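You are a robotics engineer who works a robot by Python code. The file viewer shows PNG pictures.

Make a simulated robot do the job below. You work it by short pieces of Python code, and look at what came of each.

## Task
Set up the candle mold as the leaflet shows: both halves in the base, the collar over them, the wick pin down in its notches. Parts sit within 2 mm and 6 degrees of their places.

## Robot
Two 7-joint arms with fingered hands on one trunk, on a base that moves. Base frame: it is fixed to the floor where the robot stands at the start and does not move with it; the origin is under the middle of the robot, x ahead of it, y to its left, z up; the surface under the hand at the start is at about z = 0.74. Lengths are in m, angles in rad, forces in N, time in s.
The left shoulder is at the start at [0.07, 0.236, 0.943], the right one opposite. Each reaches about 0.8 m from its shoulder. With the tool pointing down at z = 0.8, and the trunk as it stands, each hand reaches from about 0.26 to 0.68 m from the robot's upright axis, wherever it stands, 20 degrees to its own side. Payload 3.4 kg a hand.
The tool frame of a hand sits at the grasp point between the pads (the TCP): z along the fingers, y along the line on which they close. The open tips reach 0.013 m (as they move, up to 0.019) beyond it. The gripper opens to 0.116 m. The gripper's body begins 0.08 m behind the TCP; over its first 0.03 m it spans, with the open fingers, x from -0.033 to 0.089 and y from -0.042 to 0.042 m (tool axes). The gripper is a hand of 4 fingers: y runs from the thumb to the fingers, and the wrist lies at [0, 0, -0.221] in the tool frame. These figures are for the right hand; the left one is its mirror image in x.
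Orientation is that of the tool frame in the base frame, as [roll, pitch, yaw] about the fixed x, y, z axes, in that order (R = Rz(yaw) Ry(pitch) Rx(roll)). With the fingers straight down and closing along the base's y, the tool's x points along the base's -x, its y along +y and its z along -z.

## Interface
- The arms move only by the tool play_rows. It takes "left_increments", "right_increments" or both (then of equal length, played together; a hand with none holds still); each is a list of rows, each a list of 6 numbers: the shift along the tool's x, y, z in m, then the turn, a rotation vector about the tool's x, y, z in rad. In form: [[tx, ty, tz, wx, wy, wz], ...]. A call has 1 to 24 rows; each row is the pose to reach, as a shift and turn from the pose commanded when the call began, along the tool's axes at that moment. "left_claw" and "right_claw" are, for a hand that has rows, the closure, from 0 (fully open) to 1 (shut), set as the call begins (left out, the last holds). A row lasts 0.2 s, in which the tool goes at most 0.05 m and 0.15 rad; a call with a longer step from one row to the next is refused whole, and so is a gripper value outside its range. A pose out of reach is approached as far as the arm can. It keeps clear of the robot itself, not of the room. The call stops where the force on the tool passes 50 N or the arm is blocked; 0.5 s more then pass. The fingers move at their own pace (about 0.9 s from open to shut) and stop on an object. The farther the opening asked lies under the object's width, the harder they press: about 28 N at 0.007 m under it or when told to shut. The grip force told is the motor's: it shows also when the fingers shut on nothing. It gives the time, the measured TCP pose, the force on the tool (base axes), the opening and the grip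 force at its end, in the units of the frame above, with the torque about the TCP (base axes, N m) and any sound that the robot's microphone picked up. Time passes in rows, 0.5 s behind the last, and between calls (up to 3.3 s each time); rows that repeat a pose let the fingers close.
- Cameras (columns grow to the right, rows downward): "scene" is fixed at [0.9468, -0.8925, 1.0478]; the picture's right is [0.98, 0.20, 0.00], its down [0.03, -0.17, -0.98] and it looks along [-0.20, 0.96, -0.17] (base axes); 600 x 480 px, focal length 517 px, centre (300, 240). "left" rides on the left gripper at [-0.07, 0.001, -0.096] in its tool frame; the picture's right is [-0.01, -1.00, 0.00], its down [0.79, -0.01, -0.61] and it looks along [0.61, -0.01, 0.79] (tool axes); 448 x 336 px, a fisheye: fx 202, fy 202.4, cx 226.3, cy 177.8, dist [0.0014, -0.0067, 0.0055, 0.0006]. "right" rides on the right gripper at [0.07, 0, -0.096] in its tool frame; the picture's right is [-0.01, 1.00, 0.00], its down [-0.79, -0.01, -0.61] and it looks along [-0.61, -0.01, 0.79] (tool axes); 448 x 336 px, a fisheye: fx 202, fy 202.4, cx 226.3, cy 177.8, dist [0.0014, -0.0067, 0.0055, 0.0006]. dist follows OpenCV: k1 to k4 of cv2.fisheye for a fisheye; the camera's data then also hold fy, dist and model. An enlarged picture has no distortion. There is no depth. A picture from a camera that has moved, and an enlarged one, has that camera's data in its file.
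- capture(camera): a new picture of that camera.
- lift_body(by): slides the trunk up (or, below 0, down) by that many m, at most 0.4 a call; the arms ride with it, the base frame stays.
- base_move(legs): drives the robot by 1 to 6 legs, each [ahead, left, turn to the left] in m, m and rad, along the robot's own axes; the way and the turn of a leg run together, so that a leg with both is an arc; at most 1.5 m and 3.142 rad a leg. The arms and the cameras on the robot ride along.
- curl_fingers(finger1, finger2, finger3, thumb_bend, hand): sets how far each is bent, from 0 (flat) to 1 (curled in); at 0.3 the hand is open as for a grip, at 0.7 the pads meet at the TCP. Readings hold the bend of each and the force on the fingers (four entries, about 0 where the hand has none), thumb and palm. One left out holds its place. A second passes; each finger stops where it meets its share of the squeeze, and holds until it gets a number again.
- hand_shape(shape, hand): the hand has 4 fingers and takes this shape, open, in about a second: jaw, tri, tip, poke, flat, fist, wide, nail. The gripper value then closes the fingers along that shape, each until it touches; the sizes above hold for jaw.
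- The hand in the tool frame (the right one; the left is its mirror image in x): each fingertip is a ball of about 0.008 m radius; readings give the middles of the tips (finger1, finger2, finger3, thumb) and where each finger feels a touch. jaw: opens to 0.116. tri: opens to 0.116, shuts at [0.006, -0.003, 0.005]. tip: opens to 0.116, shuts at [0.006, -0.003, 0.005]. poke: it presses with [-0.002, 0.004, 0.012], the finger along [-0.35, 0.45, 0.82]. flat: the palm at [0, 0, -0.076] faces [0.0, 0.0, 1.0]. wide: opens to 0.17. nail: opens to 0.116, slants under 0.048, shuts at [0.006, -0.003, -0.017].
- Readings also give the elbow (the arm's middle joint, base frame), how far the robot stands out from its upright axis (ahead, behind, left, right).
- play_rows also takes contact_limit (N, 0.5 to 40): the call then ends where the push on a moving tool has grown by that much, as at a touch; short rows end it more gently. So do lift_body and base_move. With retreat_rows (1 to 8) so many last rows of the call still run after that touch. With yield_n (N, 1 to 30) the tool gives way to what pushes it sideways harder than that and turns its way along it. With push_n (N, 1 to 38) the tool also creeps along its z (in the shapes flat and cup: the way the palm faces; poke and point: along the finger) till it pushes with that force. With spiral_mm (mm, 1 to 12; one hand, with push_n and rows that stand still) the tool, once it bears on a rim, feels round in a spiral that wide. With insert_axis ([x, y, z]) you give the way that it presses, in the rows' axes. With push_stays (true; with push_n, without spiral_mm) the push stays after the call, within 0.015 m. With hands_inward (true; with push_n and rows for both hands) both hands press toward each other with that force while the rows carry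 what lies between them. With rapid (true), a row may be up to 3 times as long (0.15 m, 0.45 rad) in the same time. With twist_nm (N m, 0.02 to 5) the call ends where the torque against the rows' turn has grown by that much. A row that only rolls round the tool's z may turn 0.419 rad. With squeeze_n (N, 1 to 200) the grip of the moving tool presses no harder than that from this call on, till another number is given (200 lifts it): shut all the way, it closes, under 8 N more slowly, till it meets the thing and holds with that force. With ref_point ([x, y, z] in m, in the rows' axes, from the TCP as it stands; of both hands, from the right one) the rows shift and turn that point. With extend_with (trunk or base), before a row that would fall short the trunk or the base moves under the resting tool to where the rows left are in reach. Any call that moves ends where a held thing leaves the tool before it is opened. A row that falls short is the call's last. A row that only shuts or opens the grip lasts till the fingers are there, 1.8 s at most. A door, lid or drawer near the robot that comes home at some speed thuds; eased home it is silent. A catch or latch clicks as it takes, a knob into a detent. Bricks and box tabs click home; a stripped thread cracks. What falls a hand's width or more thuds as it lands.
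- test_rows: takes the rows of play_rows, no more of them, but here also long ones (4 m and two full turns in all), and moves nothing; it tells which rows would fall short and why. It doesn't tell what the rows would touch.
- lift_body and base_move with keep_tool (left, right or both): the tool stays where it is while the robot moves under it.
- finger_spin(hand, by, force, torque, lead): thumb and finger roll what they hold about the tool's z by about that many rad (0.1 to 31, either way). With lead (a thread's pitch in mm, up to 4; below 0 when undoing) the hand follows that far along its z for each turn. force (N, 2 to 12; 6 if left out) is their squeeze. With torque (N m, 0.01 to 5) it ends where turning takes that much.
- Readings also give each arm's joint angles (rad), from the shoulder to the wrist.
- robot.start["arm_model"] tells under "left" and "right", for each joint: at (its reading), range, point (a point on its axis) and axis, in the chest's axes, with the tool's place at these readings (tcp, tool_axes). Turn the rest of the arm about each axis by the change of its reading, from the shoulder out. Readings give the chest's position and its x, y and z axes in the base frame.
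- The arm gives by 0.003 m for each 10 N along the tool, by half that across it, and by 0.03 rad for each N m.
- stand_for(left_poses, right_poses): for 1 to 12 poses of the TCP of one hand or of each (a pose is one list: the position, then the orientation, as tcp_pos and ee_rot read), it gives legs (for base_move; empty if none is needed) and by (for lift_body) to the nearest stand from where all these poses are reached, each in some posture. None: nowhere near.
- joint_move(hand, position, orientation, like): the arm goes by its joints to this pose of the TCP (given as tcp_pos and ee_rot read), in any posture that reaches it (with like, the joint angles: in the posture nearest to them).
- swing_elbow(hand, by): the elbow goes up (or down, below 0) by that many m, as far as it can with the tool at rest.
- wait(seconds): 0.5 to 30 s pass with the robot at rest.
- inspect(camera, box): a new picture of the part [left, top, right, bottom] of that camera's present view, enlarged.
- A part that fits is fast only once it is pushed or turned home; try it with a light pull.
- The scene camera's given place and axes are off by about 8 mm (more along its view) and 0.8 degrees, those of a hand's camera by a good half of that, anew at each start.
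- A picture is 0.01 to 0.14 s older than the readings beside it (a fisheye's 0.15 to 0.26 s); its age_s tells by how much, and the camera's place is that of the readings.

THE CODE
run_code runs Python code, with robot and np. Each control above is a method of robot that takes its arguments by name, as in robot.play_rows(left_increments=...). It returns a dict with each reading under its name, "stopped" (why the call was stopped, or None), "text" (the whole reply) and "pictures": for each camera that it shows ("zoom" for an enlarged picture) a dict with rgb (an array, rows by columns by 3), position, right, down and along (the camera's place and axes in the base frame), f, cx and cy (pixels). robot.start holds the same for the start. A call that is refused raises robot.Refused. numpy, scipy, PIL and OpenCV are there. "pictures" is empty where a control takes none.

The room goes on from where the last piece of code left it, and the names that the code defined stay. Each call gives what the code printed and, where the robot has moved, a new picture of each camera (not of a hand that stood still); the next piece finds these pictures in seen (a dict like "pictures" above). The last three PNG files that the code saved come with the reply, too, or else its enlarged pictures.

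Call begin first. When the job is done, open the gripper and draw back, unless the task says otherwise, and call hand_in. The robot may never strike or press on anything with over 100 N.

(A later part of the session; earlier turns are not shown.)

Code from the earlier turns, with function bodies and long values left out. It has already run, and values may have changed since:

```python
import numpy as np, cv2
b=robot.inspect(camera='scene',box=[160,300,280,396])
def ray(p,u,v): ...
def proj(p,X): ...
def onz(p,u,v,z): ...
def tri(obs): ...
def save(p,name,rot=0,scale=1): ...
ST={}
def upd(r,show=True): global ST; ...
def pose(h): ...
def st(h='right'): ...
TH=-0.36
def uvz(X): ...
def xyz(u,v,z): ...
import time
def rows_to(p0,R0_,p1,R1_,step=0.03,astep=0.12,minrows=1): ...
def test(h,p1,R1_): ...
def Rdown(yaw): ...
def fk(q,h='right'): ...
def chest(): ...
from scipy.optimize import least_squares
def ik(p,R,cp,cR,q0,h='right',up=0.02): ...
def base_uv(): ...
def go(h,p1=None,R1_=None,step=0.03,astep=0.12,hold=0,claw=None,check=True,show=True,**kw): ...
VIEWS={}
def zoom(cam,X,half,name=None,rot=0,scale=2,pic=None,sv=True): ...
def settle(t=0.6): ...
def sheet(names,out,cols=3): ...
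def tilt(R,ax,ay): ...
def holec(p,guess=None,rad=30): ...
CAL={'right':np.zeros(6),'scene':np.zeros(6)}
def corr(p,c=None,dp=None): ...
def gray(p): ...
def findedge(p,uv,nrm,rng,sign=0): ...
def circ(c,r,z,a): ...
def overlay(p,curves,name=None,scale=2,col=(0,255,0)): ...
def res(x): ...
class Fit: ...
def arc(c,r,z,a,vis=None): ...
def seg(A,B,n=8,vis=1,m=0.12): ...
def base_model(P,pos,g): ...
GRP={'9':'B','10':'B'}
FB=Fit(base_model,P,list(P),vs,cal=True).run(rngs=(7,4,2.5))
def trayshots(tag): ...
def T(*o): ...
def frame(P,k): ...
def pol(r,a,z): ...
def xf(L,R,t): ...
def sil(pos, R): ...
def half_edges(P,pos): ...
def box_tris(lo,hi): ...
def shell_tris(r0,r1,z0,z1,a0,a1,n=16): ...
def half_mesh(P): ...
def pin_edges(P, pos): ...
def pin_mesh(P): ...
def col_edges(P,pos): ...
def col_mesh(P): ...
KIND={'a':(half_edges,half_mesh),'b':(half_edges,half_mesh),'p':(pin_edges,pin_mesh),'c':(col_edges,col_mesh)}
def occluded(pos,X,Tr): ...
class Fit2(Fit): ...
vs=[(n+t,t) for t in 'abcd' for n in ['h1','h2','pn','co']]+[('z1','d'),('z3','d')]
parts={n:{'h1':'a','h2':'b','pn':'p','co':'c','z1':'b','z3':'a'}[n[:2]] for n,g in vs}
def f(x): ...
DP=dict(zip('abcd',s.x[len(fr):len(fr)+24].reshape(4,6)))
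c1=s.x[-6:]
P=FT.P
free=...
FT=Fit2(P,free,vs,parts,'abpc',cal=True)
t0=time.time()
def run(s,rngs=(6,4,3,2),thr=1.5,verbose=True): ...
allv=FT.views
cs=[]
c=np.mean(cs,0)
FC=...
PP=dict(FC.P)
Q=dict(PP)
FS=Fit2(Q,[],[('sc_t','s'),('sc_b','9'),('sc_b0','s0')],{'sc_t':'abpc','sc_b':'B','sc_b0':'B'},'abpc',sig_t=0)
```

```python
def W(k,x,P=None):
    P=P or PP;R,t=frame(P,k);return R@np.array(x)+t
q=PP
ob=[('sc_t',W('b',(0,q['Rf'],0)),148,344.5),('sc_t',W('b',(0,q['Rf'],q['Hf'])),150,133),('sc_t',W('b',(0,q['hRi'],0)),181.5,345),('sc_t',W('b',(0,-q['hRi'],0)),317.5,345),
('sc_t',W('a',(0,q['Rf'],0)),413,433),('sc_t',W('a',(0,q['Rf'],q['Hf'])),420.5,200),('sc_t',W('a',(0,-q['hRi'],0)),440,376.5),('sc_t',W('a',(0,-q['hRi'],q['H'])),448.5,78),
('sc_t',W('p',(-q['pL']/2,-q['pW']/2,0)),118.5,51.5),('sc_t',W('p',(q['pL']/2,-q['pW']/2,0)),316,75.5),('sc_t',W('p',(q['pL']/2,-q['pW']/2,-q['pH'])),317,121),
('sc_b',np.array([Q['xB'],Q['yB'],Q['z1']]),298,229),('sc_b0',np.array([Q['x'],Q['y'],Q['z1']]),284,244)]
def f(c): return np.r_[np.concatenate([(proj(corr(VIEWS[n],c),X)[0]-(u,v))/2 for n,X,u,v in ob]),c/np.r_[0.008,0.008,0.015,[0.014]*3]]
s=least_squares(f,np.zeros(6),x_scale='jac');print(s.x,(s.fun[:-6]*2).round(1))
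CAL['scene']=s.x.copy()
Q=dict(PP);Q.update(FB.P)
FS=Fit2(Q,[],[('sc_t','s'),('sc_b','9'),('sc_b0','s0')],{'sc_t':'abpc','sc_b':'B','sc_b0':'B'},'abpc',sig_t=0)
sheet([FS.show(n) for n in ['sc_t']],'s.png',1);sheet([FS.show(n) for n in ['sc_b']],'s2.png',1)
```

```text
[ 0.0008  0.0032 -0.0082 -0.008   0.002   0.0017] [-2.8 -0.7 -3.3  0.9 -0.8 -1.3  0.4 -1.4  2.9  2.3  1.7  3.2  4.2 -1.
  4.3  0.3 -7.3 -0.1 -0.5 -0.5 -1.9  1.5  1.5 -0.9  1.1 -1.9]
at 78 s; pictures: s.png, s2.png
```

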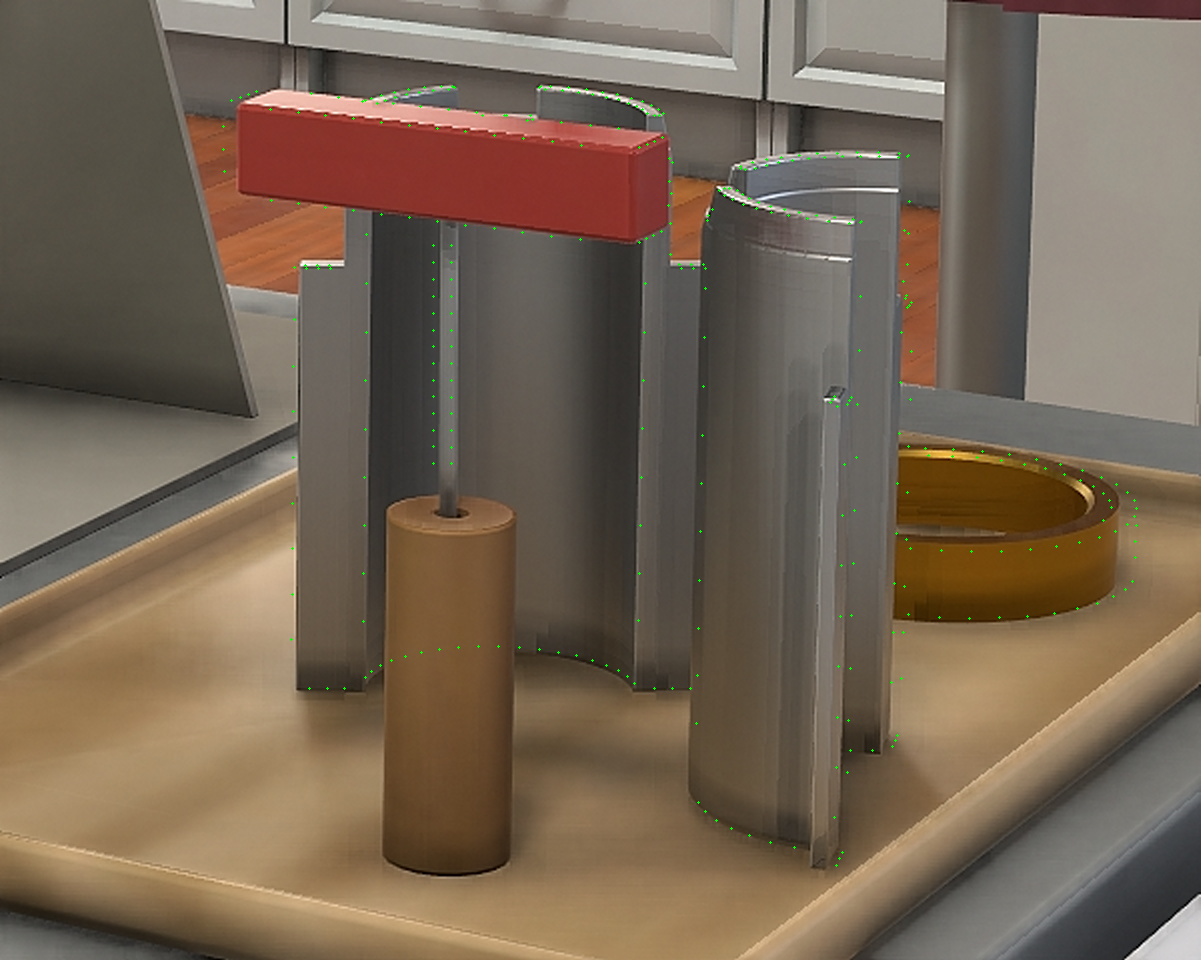

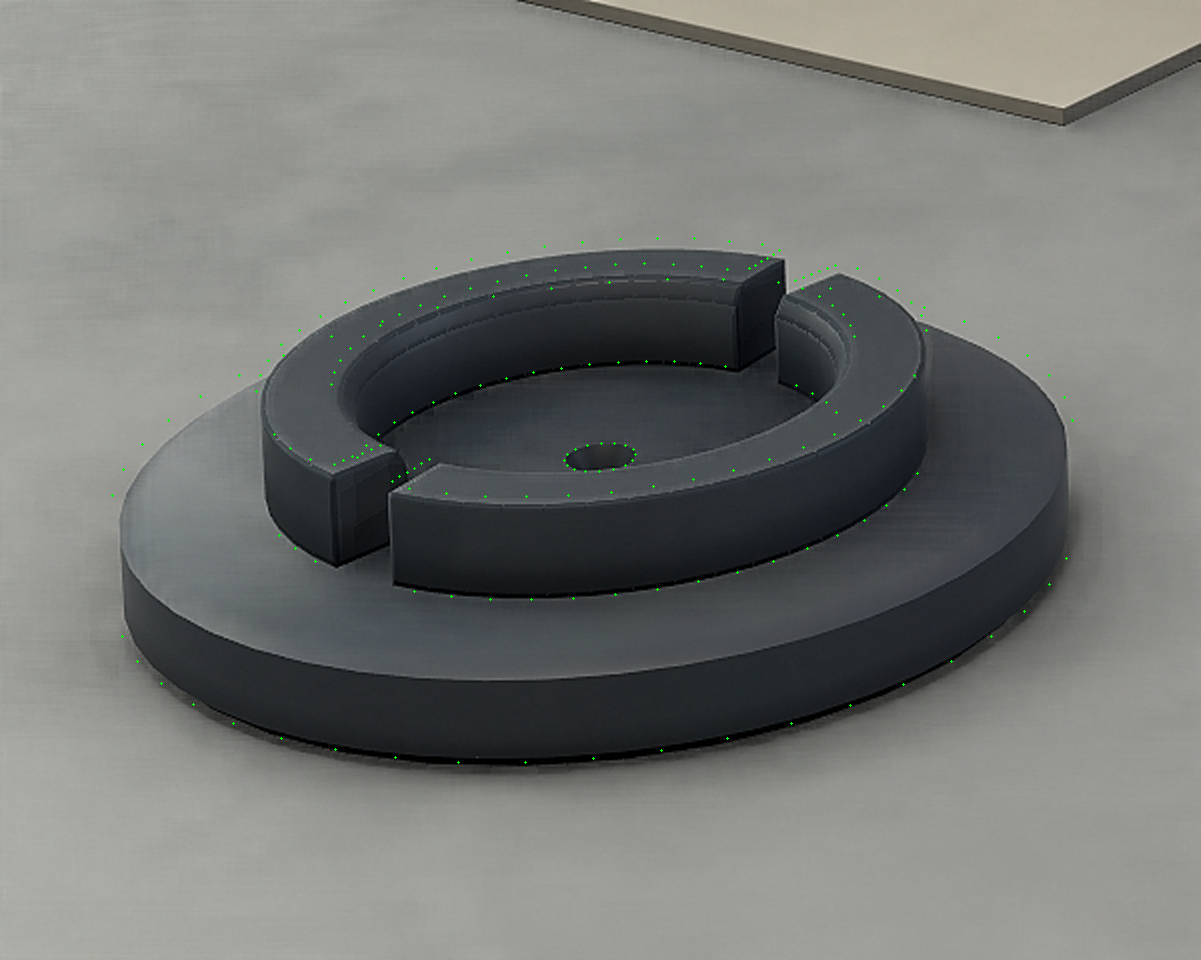

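```python
def pts2(s,P,n,g,pos):
    L=[]
    for k in (s.parts[n] if isinstance(s.parts,dict) else s.parts):
        if k=='B': L+=base_model(P,pos,n if n in GRP else g);continue
        R,t=frame(P,k);L+=xf(KIND[k][0](P,R.T@(pos-t)),R,t)
    X,T_,v=np.vstack([l[0] for l in L]),np.vstack([l[1] for l in L]),np.concatenate([l[2] for l in L])
    if P is s.P and s.occ:
        Tr=[]
        for k in s.occ:
            R,t=frame(P,k);Tr.append(KIND[k][1](P)@R.T+t)
        v=v*~occluded(pos,X,np.concatenate(Tr))
    if P is s.P and s.extra: v=v*s.extra(n,X)
    return X,T_,v
Fit2.pts=pts2
GRP['sc_b']='B'
Q=dict(PP);Q.update(FB.P)
# scene only first: own scale for each model
FS=Fit2(Q,'Rd Ro Rt Ri z2 z0'.split(),[('sc_b','s'),('sc_b0','s')],'B','');FS.sigf={'s':10}
FS.run(rngs=(7,4,2.5),thr=2);print(FS.dp)
FS2=Fit2(Q,'ax ay bx by px py cx cy H Hf hRi hRo hRt Rf pL pH cRo cH'.split(),[('sc_t','s')],'abpc','abpc',prior={k:(Q[k],0.002) for k in 'ax ay bx by px py cx cy'.split()});FS2.sigf={'s':3}
FS2.extra=lambda n,X:(lambda uv:~((uv[:,0]>188)&(uv[:,0]<260)&(uv[:,1]>245)))(proj(corr(VIEWS[n]),X)) if n=='sc_t' else 1
FS2.run(rngs=(8,5,2.5),thr=3);print(FS2.dp)
sheet([FS2.show(n) for n in ['sc_t']],'s.png',1);sheet([FS.show(n) for n in ['sc_b']],'s2.png',1)
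```

```text
n 333 med|r| 0.32 Rd=0.0605(0.0002) Ro=0.0428(0.0001) Rt=0.0331(0.0001) Ri=0.0313(0.0002) z2=0.7637(0.0001) z0=0.7376(0.0001)
{'s': array([ 0.0089, -0.0033, -0.0147,  0.002 , -0.0087, -0.0048])}
n 319 med|r| 0.3 ax=0.9142(0.0009) ay=-0.0216(0.0010) bx=0.8452(0.0010) by=0.0256(0.0010) px=0.8453(0.0009) py=-0.0647(0.0015) cx=0.9259(0.0010) cy=0.1209(0.0013) H=0.1101(0.0002) Hf=0.0811(0.0002) hRi=0.0250(0.0001) hRo=0.0299(0.0001) hRt=0.0281(0.0002) Rf=0.0381(0.0002) pL=0.0728(0.0004) pH=0.0157(0.0001) cRo=0.0325(0.0003) cH=0.0164(0.0003)
{'s': array([-0.0022,  0.001 ,  0.0007,  0.0012,  0.0027, -0.0024])}
at 78 s; pictures: s.png, s2.png
```

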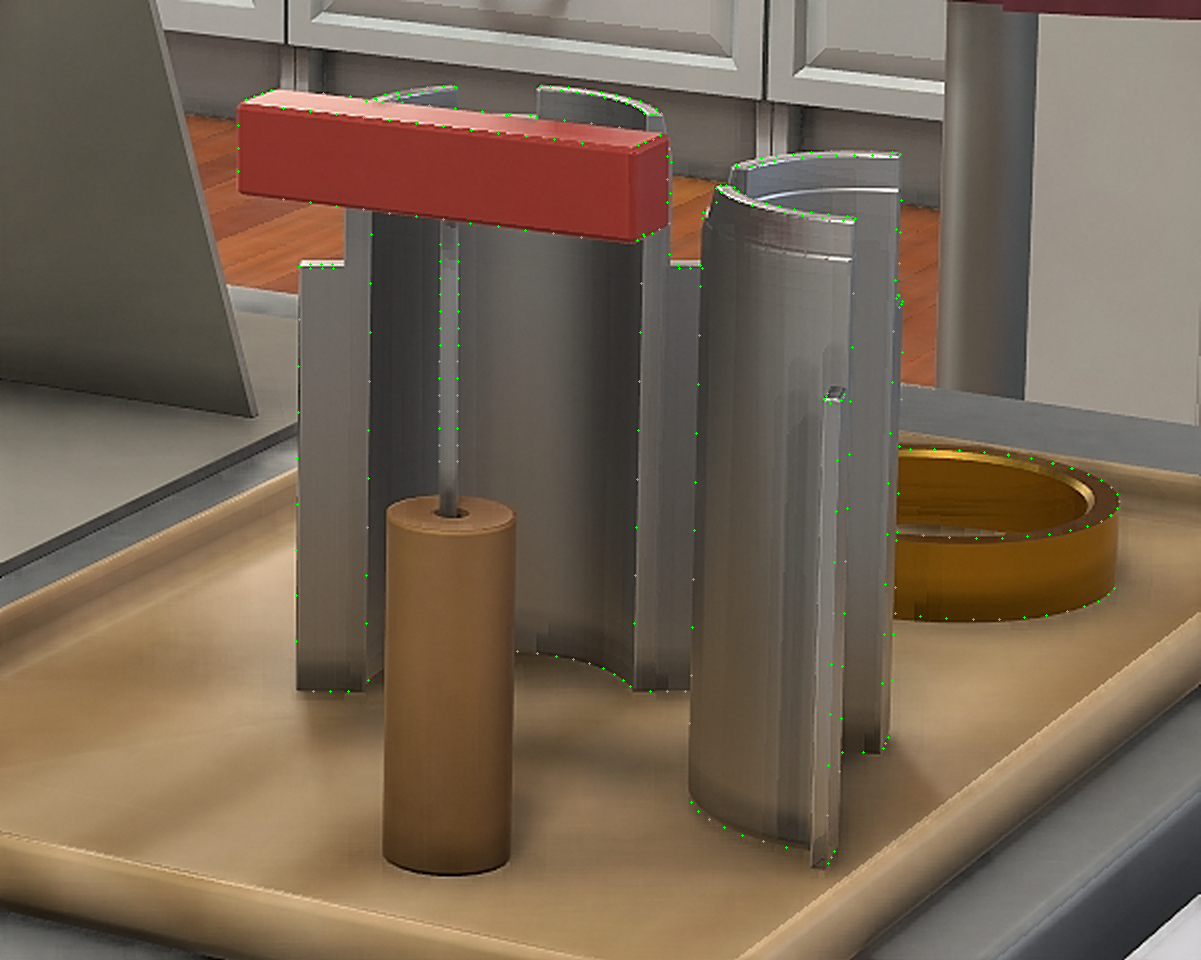

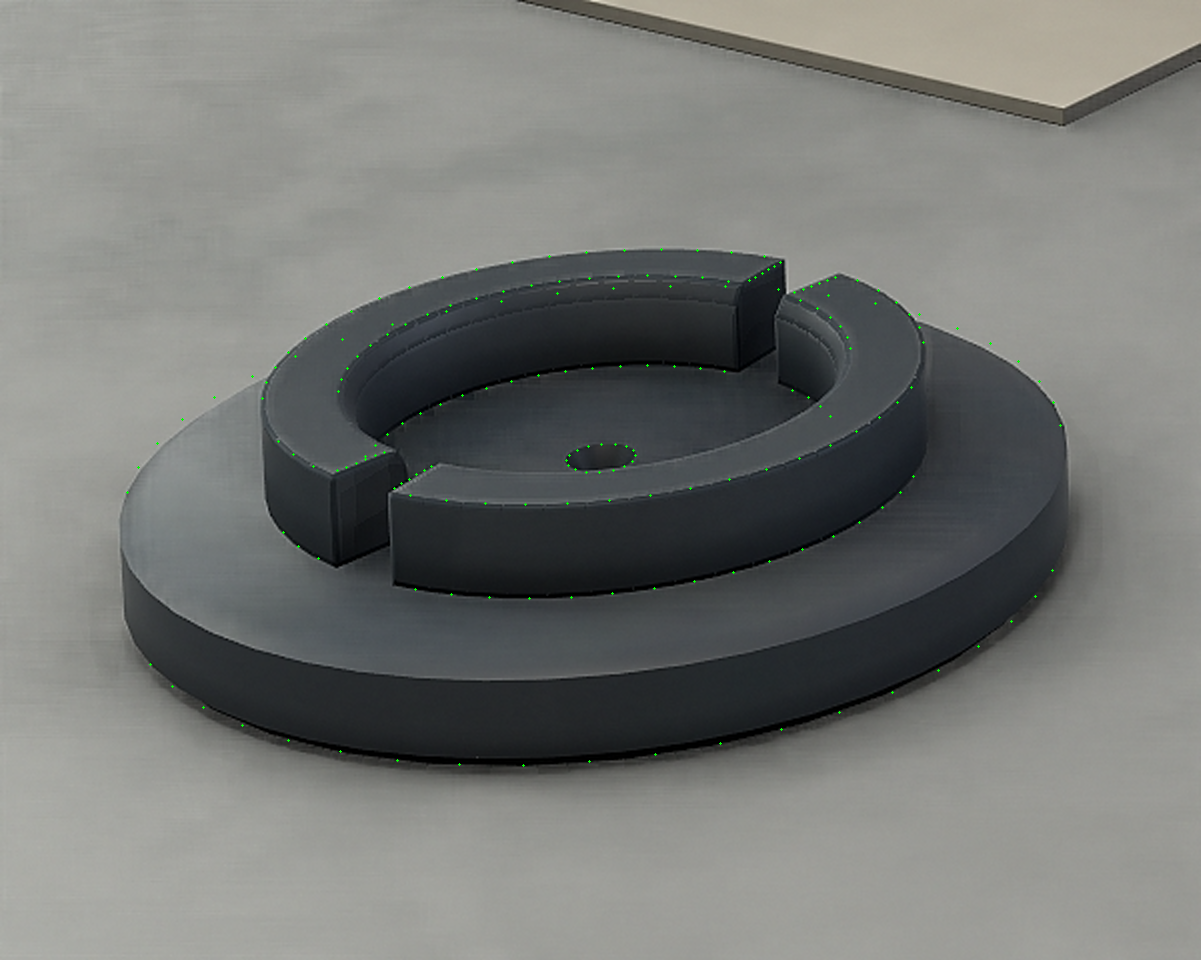

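```python
Q=dict(PP);Q.update(FB.P);Q.update(z2=0.7637,cH=0.016)
vsj=[('cb%d'%k,str(k)) for k in (0,1,9,10)]+[('cw%d'%k,str(k)) for k in range(2,11)]+[(n+t,t) for t in 'abcd' for n in ['h1','h2','pn','co']]+[('sc_t','s'),('sc_b','s'),('sc_b0','s')]
partsj={n:('B' if n[:2] in('cb','cw') or n[:4]=='sc_b' else 'abp' if n=='sc_t' else parts[n]) for n,g in vsj}
free='x y ph xB yB phB z0 z1 z2 Rd Ro Rt Ri Rh al ax ay az aps bx by bz bps px py pz pps prx pry cx cy cz H Hf hRi hRo hRt Rf tf an dn pL pW pH cRo cRc cRi cH'.split()
FJ=Fit2(Q,free,vsj,partsj,'abpc',cal=True,extra=FS2.extra);FJ.sigf={'s':10}
FJ.dp.update(FB.dp);FJ.dp.update(FT.dp);FJ.more=lambda P:[(P['az']-P['bz'])/0.0001,(P['az']-P['cz'])/0.0001]
t0=time.time();FJ.run(rngs=(5,),thr=2);print(time.time()-t0)
```

```text
n 3740 med|r| 0.36 x=0.6864(0.0002) y=-0.2204(0.0003) ph=1.2099(0.0031) xB=0.6594(0.0003) yB=-0.2687(0.0003) phB=1.2315(0.0032) z0=0.7404(0.0011) z1=0.7533(0.0011) z2=0.7655(0.0011) Rd=0.0594(0.0002) Ro=0.0416(0.0001) Rt=0.0324(0.0001) Ri=0.0306(0.0001) Rh=0.0044(0.0000) al=0.1200(0.0006) ax=0.9140(0.0004) ay=-0.0225(0.0004) az=0.7445(0.0011) aps=3.0389(0.0033) bx=0.8450(0.0004) by=0.0247(0.0004) bz=0.7445(0.0011) bps=1.7720(0.0032) px=0.8447(0.0003) py=-0.0658(0.0003) pz=0.8719(0.0011) pps=-0.3561(0.0034) prx=0.0080(0.0024) pry=-0.0136(0.0017) cx=0.9221(0.0006) cy=0.1204(0.0006) cz=0.7444(0.0011) H=0.1092(0.0002) Hf=0.0809(0.0002) hRi=0.0251(0.0001) hRo=0.0296(0.0001) hRt=0.0281(0.0001) Rf=0.0381(0.0001) tf=0.0028(0.0001) an=0.3017(0.0021) dn=0.0061(0.0001) pL=0.0740(0.0002) pW=0.0134(0.0001) pH=0.0155(0.0001) cRo=0.0365(0.0001) cRc=0.0316(0.0001) cRi=0.0304(0.0001) cH=0.0159(0.0002)
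cal [ 0.0042 -0.0026  0.0052 -0.0012  0.0021 -0.0006] [0.0003 0.0007 0.001  0.0008 0.0019 0.0025]
33.12567591667175
at 78 s; pictures: none, as the robot has not moved
```

```python
t0=time.time();FJ.run(rngs=(4,2.5),thr=2);print(time.time()-t0)
print({g:(v*1000).round(1) for g,v in FJ.dp.items()})
sheet([FJ.show(n) for n in ['sc_t']],'s.png',1);sheet([FJ.show(n) for n in ['sc_b']],'s2.png',1);sheet([FJ.show(n) for n in ['h2c','pnd']],'s3.png',2)
```

```text
n 3559 med|r| 0.27 x=0.6864(0.0002) y=-0.2203(0.0003) ph=1.2123(0.0030) xB=0.6595(0.0003) yB=-0.2688(0.0003) phB=1.2340(0.0032) z0=0.7402(0.0011) z1=0.7531(0.0011) z2=0.7654(0.0011) Rd=0.0594(0.0002) Ro=0.0416(0.0001) Rt=0.0324(0.0001) Ri=0.0307(0.0001) Rh=0.0044(0.0000) al=0.1198(0.0006) ax=0.9137(0.0004) ay=-0.0220(0.0004) az=0.7446(0.0011) aps=3.0431(0.0031) bx=0.8451(0.0004) by=0.0247(0.0004) bz=0.7446(0.0011) bps=1.7747(0.0031) px=0.8450(0.0003) py=-0.0653(0.0003) pz=0.8723(0.0011) pps=-0.3537(0.0033) prx=0.0071(0.0023) pry=-0.0118(0.0016) cx=0.9216(0.0006) cy=0.1207(0.0005) cz=0.7446(0.0011) H=0.1097(0.0002) Hf=0.0816(0.0002) hRi=0.0250(0.0000) hRo=0.0294(0.0001) hRt=0.0279(0.0001) Rf=0.0379(0.0001) tf=0.0028(0.0001) an=0.3022(0.0020) dn=0.0060(0.0001) pL=0.0735(0.0002) pW=0.0134(0.0001) pH=0.0156(0.0001) cRo=0.0364(0.0001) cRc=0.0316(0.0001) cRi=0.0304(0.0001) cH=0.0161(0.0002)
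cal [ 0.004  -0.0025  0.0055 -0.0009  0.0037 -0.0027] [0.0003 0.0007 0.001  0.0008 0.0018 0.0024]
48.70952844619751
{'0': array([ 0.6, -0. , -1. , -0.4,  1.9,  0.6]), '1': array([-0.6,  0.3, -0.4,  0.2, -1.2,  0.4]), '10': array([ 0.4,  0.4, -0.9, -2.2, -0. ,  0.3]), '2': array([-0.1, -0.3,  0.6, -0.8, -0.1, -0.3]), '3': array([ 0.3,  0.1, -0.3,  0.3,  0.9,  0.6]), '4': array([-0.5, -0.5,  0.4,  0. , -1. , -0.7]), '5': array([-0.2, -0.4,  0.4, -0.1,  0.8,  0.2]), '6': array([-0.7,  0. ,  1.1, -1.6, -0.8,  0.3]), '7': array([-0.5, -0.3, -0.7, -0.1, -1.1, -1.2]), '8': array([ 0.1, -0.2,  0.1, -0.3,  0.1,  0.6]), '9': array([ 0.4, -0.1,  0.6,  1.3,  0.3,  1.5]), 'a': array([-0.3, -0. ,  0.4,  1.2, -0.5, -1.2]), 'b': array([ 0.4,  0.2,  0.3, -0. , -0.5, -0.5]), 'c': array([ 0.5,  0.6, -0.1,  0.3,  2. , -0.2]), 'd': array([ 0.4,  0.3, -0.3,  2. , -0.8, -0.4]), 's': array([-2.5, -2.4,  2.2, -0.1,  2.8, -2.4])}
at 78 s; pictures: s.png, s2.png, s3.png
```

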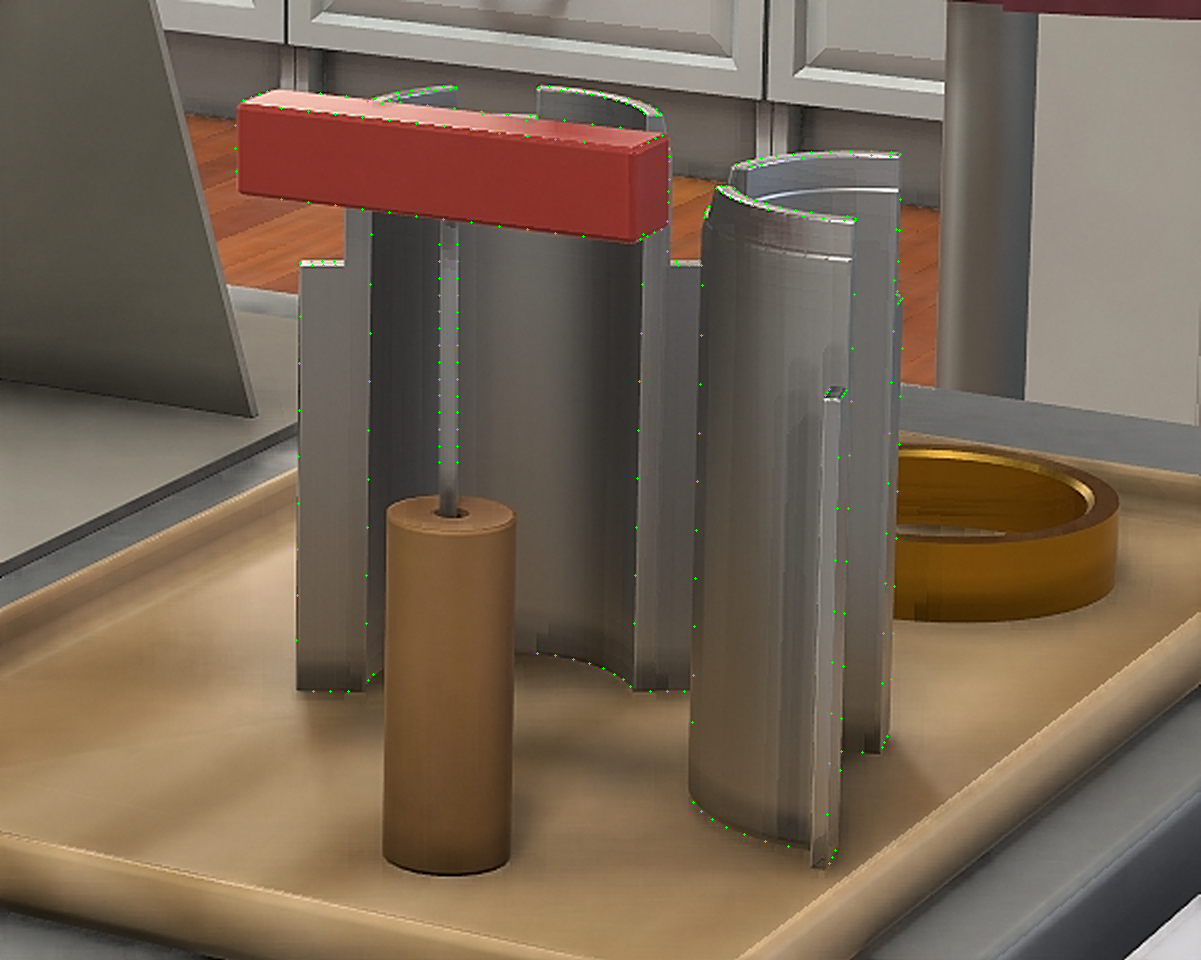

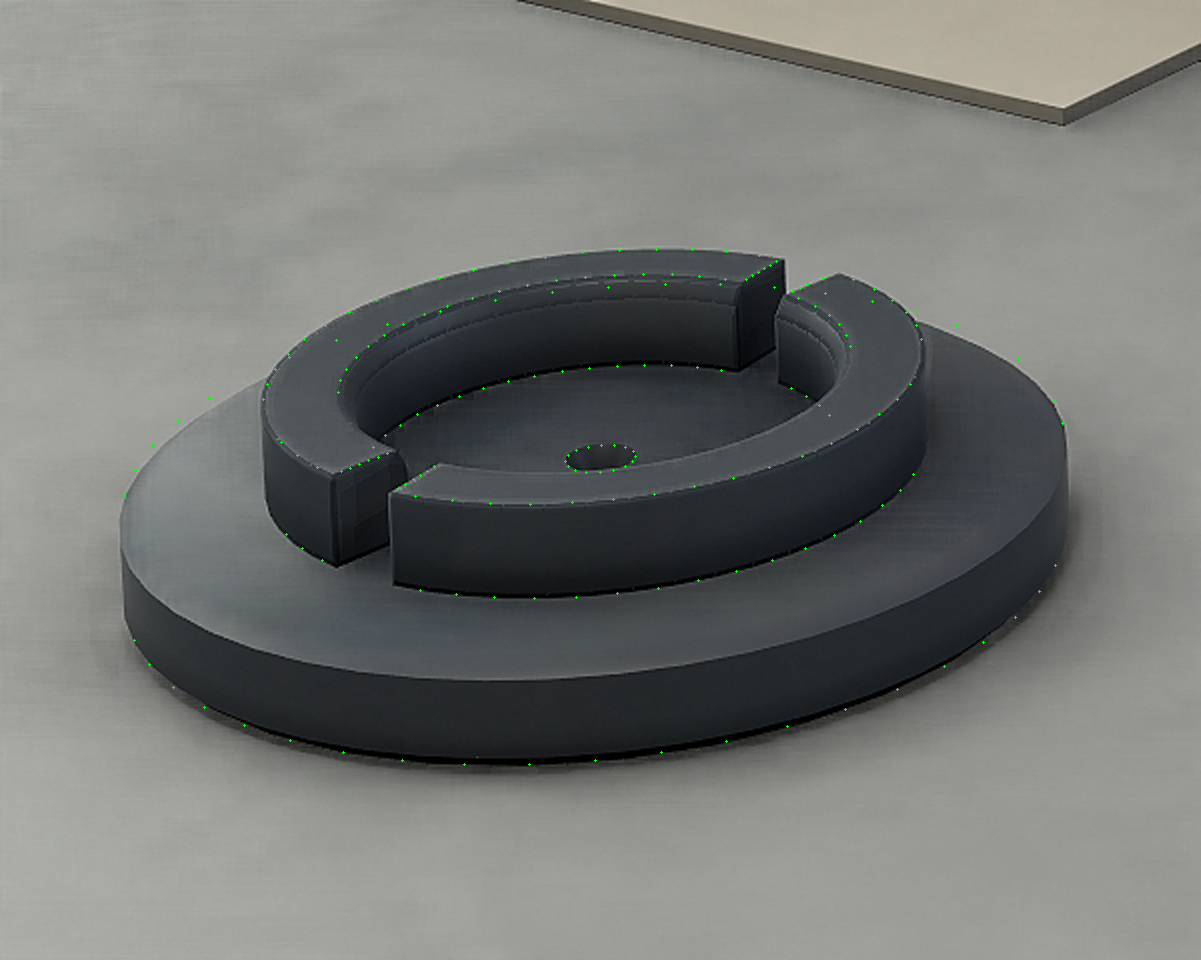

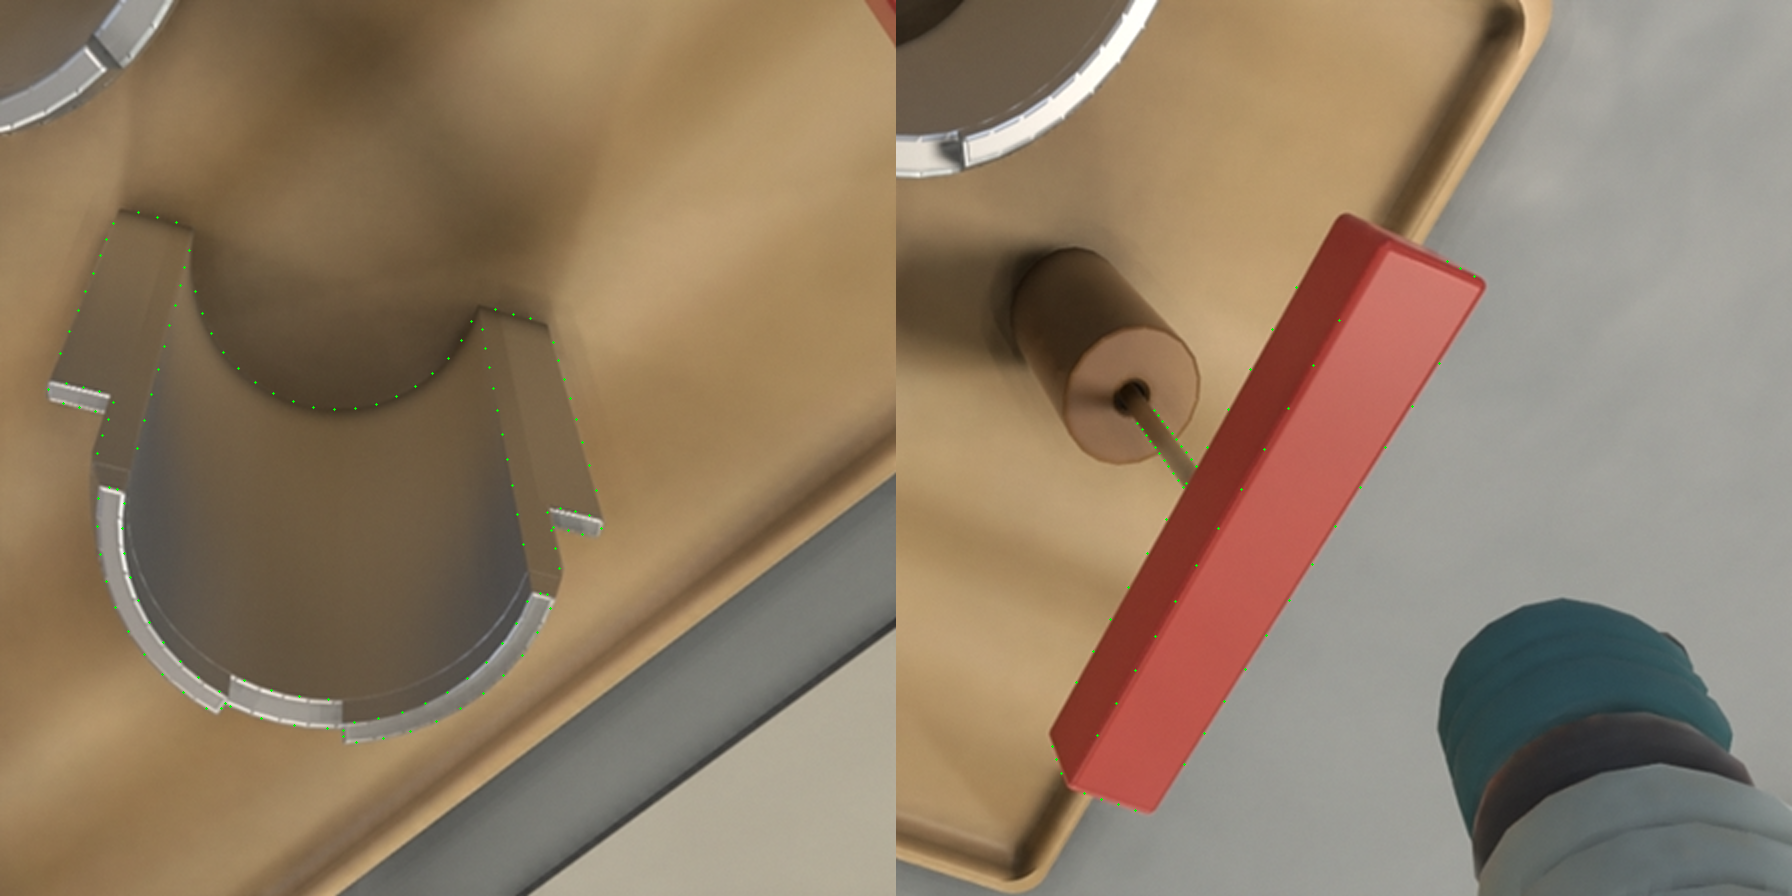

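```python
CAL['right']=FJ.c.copy();CAL['scene']=CAL['scene']+FJ.dp['s'];M=dict(FJ.P);CALPOST=FJ.post
go('right',xyz(0.80,0.20,0.97),Rdown(TH+2.6))
go('right',xyz(0.78,0.02,0.93),Rdown(TH+1.2))
def claw(c,n=3,h='right',show=False,**kw):
    r=upd(robot.play_rows(**{h+'_increments':[[0]*6]*n,h+'_claw':c},**kw),show);return r
def tips(): print('   w',ST['right_grip_width'],'F',ST['right_grip_force'],'bend',ST['right_bend'],'tips',ST['right_fingertips'],'ff',ST['right_finger forces'])
ims=[]
for sh in ['tri','tip']:
    r=upd(robot.hand_shape(shape=sh,hand='right'));tips()
    for c in [0.4,0.6,0.75,0.87,0.95]:
        claw(c);print(sh,c,end='');tips()
        if c in(0.75,0.95):
            ims.append(zoom('scene',pose('right')[0]+[0,0,0.04],55)['rgb']);ims.append(robot.capture(camera='right')['pictures']['right']['rgb'])
sheet(ims[:4],'s.png',2);sheet(ims[4:],'s2.png',2)
```

```text
t 80.1 stopped: None
  err mm [ 0.6 -1.5 -0.6] deg [ 0.1  -0.04  0.03] F [0.7, -0.7, 0.0]
t 83.0 stopped: None
  err mm [0.7 0.6 1.8] deg [-0.38 -0.25 -0.08] F [-0.1, 0.5, 0.7]
t 83.9 stopped: None
   w 0.1163 F 0.1 bend [0.3, 0.3, 0.3, 0.3] tips [[0.0186, 0.0661, 0.0049], [-0.0185, 0.0656, 0.0048], [-0.0194, -0.0662, 0.005], [0.0191, -0.0665, 0.0042]] ff [0.0, 0.0, 0.1, 0.1, 0.0, 0.0]
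tri 0.4   w 0.0686 F 0.1 bend [0.46, 0.46, 0.46, 0.46] tips [[0.0184, 0.0414, 0.0051], [-0.0192, 0.0425, 0.0056], [-0.0194, -0.0419, 0.0051], [0.02, -0.0432, 0.0051]] ff [0.1, 0.0, 0.0, 0.0, 0.1, 0.0]
tri 0.6   w 0.046 F 0.0 bend [0.54, 0.54, 0.54, 0.54] tips [[0.0194, 0.0308, 0.0045], [-0.0198, 0.0312, 0.004], [-0.0185, -0.0309, 0.0037], [0.0186, -0.0315, 0.0032]] ff [0.0, 0.0, 0.1, 0.1, 0.1, 0.1]
tri 0.75   w 0.0288 F 0.1 bend [0.61, 0.61, 0.61, 0.6] tips [[0.0184, 0.0219, 0.004], [-0.0186, 0.0225, 0.0039], [-0.019, -0.0219, 0.0039], [0.0189, -0.0222, 0.0055]] ff [0.0, 0.1, 0.0, 0.0, 0.1, 0.0]
tri 0.87   w 0.0137 F 0.1 bend [0.65, 0.65, 0.65, 0.65] tips [[0.0189, 0.0154, 0.0055], [-0.0194, 0.0143, 0.0045], [-0.0195, -0.0147, 0.0042], [0.0194, -0.0149, 0.0044]] ff [0.0, 0.0, 0.0, 0.0, 0.0, 0.0]
tri 0.95   w 0.0065 F 0.0 bend [0.69, 0.69, 0.69, 0.68] tips [[0.0189, 0.009, 0.0045], [-0.0186, 0.0103, 0.0042], [-0.02, -0.0098, 0.0034], [0.0192, -0.01, 0.0038]] ff [0.0, 0.0, 0.0, 0.1, 0.1, 0.0]
t 91.7 stopped: None
   w 0.116 F 0.2 bend [0.31, 0.31, 0.31, 0.28] tips [[0.0184, 0.064, 0.0067], [-0.0188, 0.0648, 0.0056], [-0.019, -0.0638, 0.0062], [0.019, -0.065, 0.0057]] ff [0.1, 0.1, 0.0, 0.1, 0.0, 0.0]
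tip 0.4   w 0.0695 F 0.0 bend [0.46, 0.46, 0.46, 0.46] tips [[0.0191, 0.0428, 0.0051], [-0.0189, 0.0422, 0.0052], [-0.0195, -0.044, 0.0048], [0.0188, -0.0411, 0.0051]] ff [0.0, 0.0, 0.0, 0.0, 0.0, 0.0]
tip 0.6   w 0.0466 F 0.0 bend [0.54, 0.54, 0.54, 0.54] tips [[0.0188, 0.0306, 0.0048], [-0.019, 0.0309, 0.0044], [-0.0185, -0.0316, 0.0052], [0.0189, -0.0312, 0.0045]] ff [0.0, 0.1, 0.1, 0.1, 0.0, 0.0]
tip 0.75   w 0.0293 F 0.1 bend [0.6, 0.6, 0.61, 0.6] tips [[0.0188, 0.022, 0.0035], [-0.0199, 0.0223, 0.0039], [-0.0188, -0.0217, 0.0034], [0.0191, -0.0219, 0.0044]] ff [0.1, 0.0, 0.0, 0.1, 0.1, 0.0]
tip 0.87   w 0.0159 F 0.1 bend [0.65, 0.65, 0.65, 0.64] tips [[0.0184, 0.0147, 0.0039], [-0.0192, 0.0151, 0.0037], [-0.0197, -0.0151, 0.0047], [0.0188, -0.015, 0.004]] ff [0.0, 0.0, 0.0, 0.1, 0.0, 0.0]
tip 0.95   w 0.0049 F 0.0 bend [0.68, 0.69, 0.68, 0.69] tips [[0.0187, 0.0101, 0.0051], [-0.0187, 0.0108, 0.0031], [-0.0187, -0.0104, 0.0046], [0.0194, -0.0105, 0.0056]] ff [0.0, 0.0, 0.1, 0.1, 0.0, 0.0]
at 99 s; pictures: scene, right, s.png, s2.png
```

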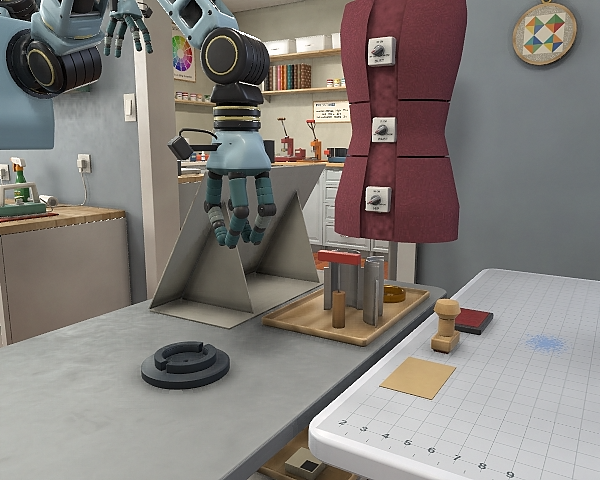

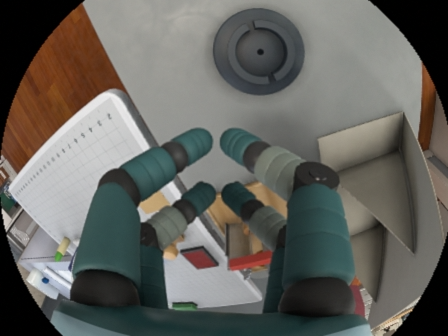

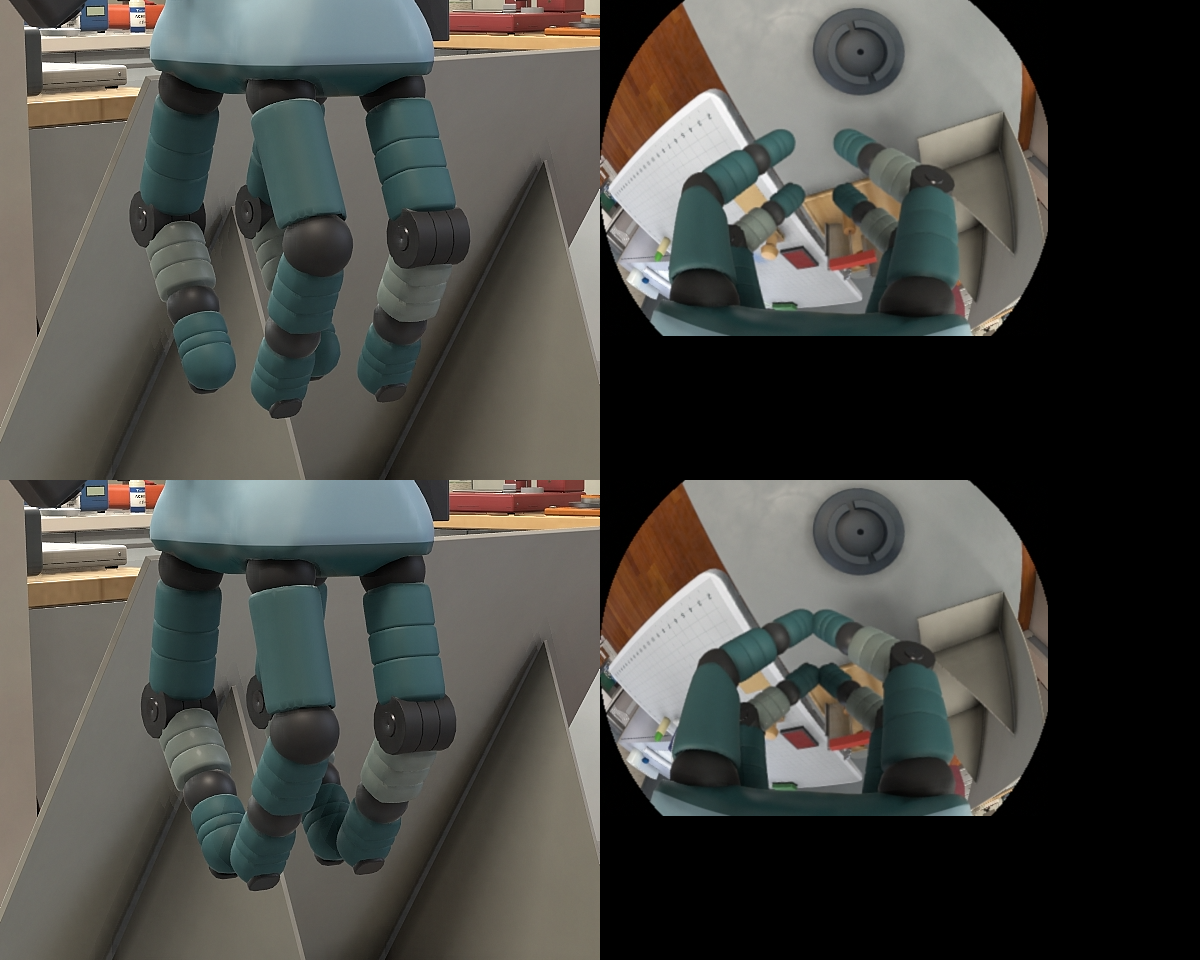

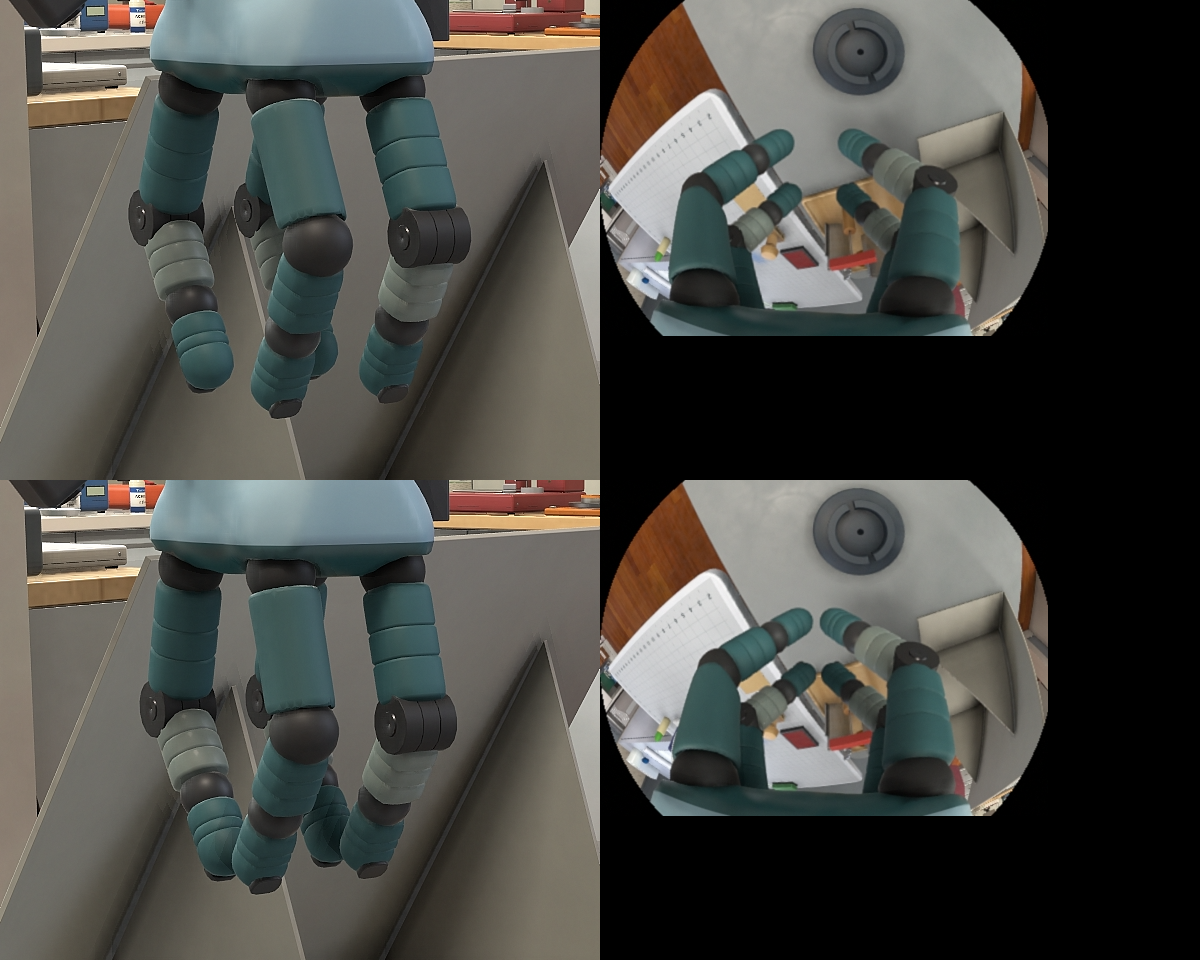

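```python
r=upd(robot.hand_shape(shape='jaw',hand='right'));tips()
ims=[]
for b in [(0.0,0.6,0.6,0.0),(0.15,0.64,0.64,0.15),(0.68,0.62,0.62,0.68)]:
    r=upd(robot.curl_fingers(finger1=b[0],finger2=b[1],finger3=b[2],thumb_bend=b[3],hand='right'));tips()
    ims.append(zoom('scene',pose('right')[0]+[0,0,0.04],70)['rgb']);ims.append(robot.capture(camera='right')['pictures']['right']['rgb'])
print(r['text'])
sheet(ims,'s.png',2)
```

```text
t 100.1 stopped: None
   w 0.1132 F 0.1 bend [0.31, 0.31, 0.31, 0.31] tips [[0.0192, 0.0639, 0.0051], [-0.0188, 0.0639, 0.0051], [-0.019, -0.0639, 0.005], [0.0193, -0.0652, 0.0046]] ff [0.1, 0.0, 0.1, 0.0, 0.1, 0.0]
t 101.6 stopped: None
   w 0.1686 F 0.1 bend [0.0, 0.56, 0.56, 0.0] tips [[0.019, 0.0919, -0.0111], [-0.0192, 0.0277, 0.0071], [-0.0182, -0.0269, 0.0064], [0.0193, -0.0921, -0.0111]] ff [0.1, 0.0, 0.1, 0.0, 0.0, 0.1]
t 102.6 stopped: None
   w 0.1453 F 0.0 bend [0.15, 0.64, 0.64, 0.1] tips [[0.0188, 0.0799, -0.0032], [-0.0186, 0.0168, 0.0054], [-0.0189, -0.0168, 0.0053], [0.0189, -0.0804, -0.0023]] ff [0.0, 0.0, 0.1, 0.1, 0.0, 0.0]
t 104.1 stopped: None
   w 0.0195 F 0.1 bend [0.58, 0.62, 0.62, 0.68] tips [[0.0188, 0.023, 0.0089], [-0.0189, 0.0191, 0.0053], [-0.0184, -0.0192, 0.0045], [0.0196, -0.0111, 0.0057]] ff [0.0, 0.0, 0.0, 0.1, 0.0, 0.0]
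clock: 104.1
left_tcp_pos: [0.1788, 0.4865, 1.3066]
left_ee_rot: [3.141, -0.002, -1.935]
left_ft_force: [0.1, 0.2, -0.5]
left_mean force: [-0.02, 0.09, -0.17]
left_torque: [-0.01, -0.04, -0.02]
left_grip_width: 0.1158
left_grip_force: 0.2
left_shape: jaw
left_bend: [0.3, 0.3, 0.3, 0.3]
left_finger forces: [0.0, 0.0, 0.1, 0.0, 0.0, 0.1]
left_fingertips: [[-0.0186, 0.0657, 0.0042], [0.0194, 0.0658, 0.0052], [0.0184, -0.0668, 0.0054], [-0.0192, -0.0664, 0.0054]]
left_joint angles: [2.37, 0.103, -2.039, 0.627, -0.813, 2.016, -1.063]
left_elbow: [-0.0148, 0.3017, 1.3807]
right_tcp_pos: [0.7377, -0.2554, 0.9316]
right_ee_rot: [-3.137, -0.004, -2.301]
right_ft_force: [-0.3, -0.5, 0.7]
right_mean force: [-0.17, -0.07, -0.2]
right_torque: [0.04, 0.03, 0.01]
right_grip_width: 0.0195
right_grip_force: 0.1
right_shape: fingers
right_bend: [0.58, 0.62, 0.62, 0.68]
right_finger forces: [0.0, 0.0, 0.0, 0.1, 0.0, 0.0]
right_fingertips: [[0.0188, 0.023, 0.0089], [-0.0189, 0.0191, 0.0053], [-0.0184, -0.0192, 0.0045], [0.0196, -0.0111, 0.0057]]
right_joint angles: [0.363, 2.421, -1.752, 1.695, -0.377, 0.714, 0.517]
right_elbow: [0.52, -0.1967, 1.3667]
trunk travel left (down, up): [-0.698, 0.242]
robot x, y, heading: [0.1117, -0.0365, 1.207]
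stands out: [0.61, 0.263, 0.311, 0.723]
chest position: [0.1149, -0.0386, 1.1911]
chest axes: [[0.3564, 0.9343, -0.0014], [-0.9343, 0.3564, 0.0016], [0.002, 0.0007, 1.0]]
at 104 s; pictures: scene, right, s.png
```

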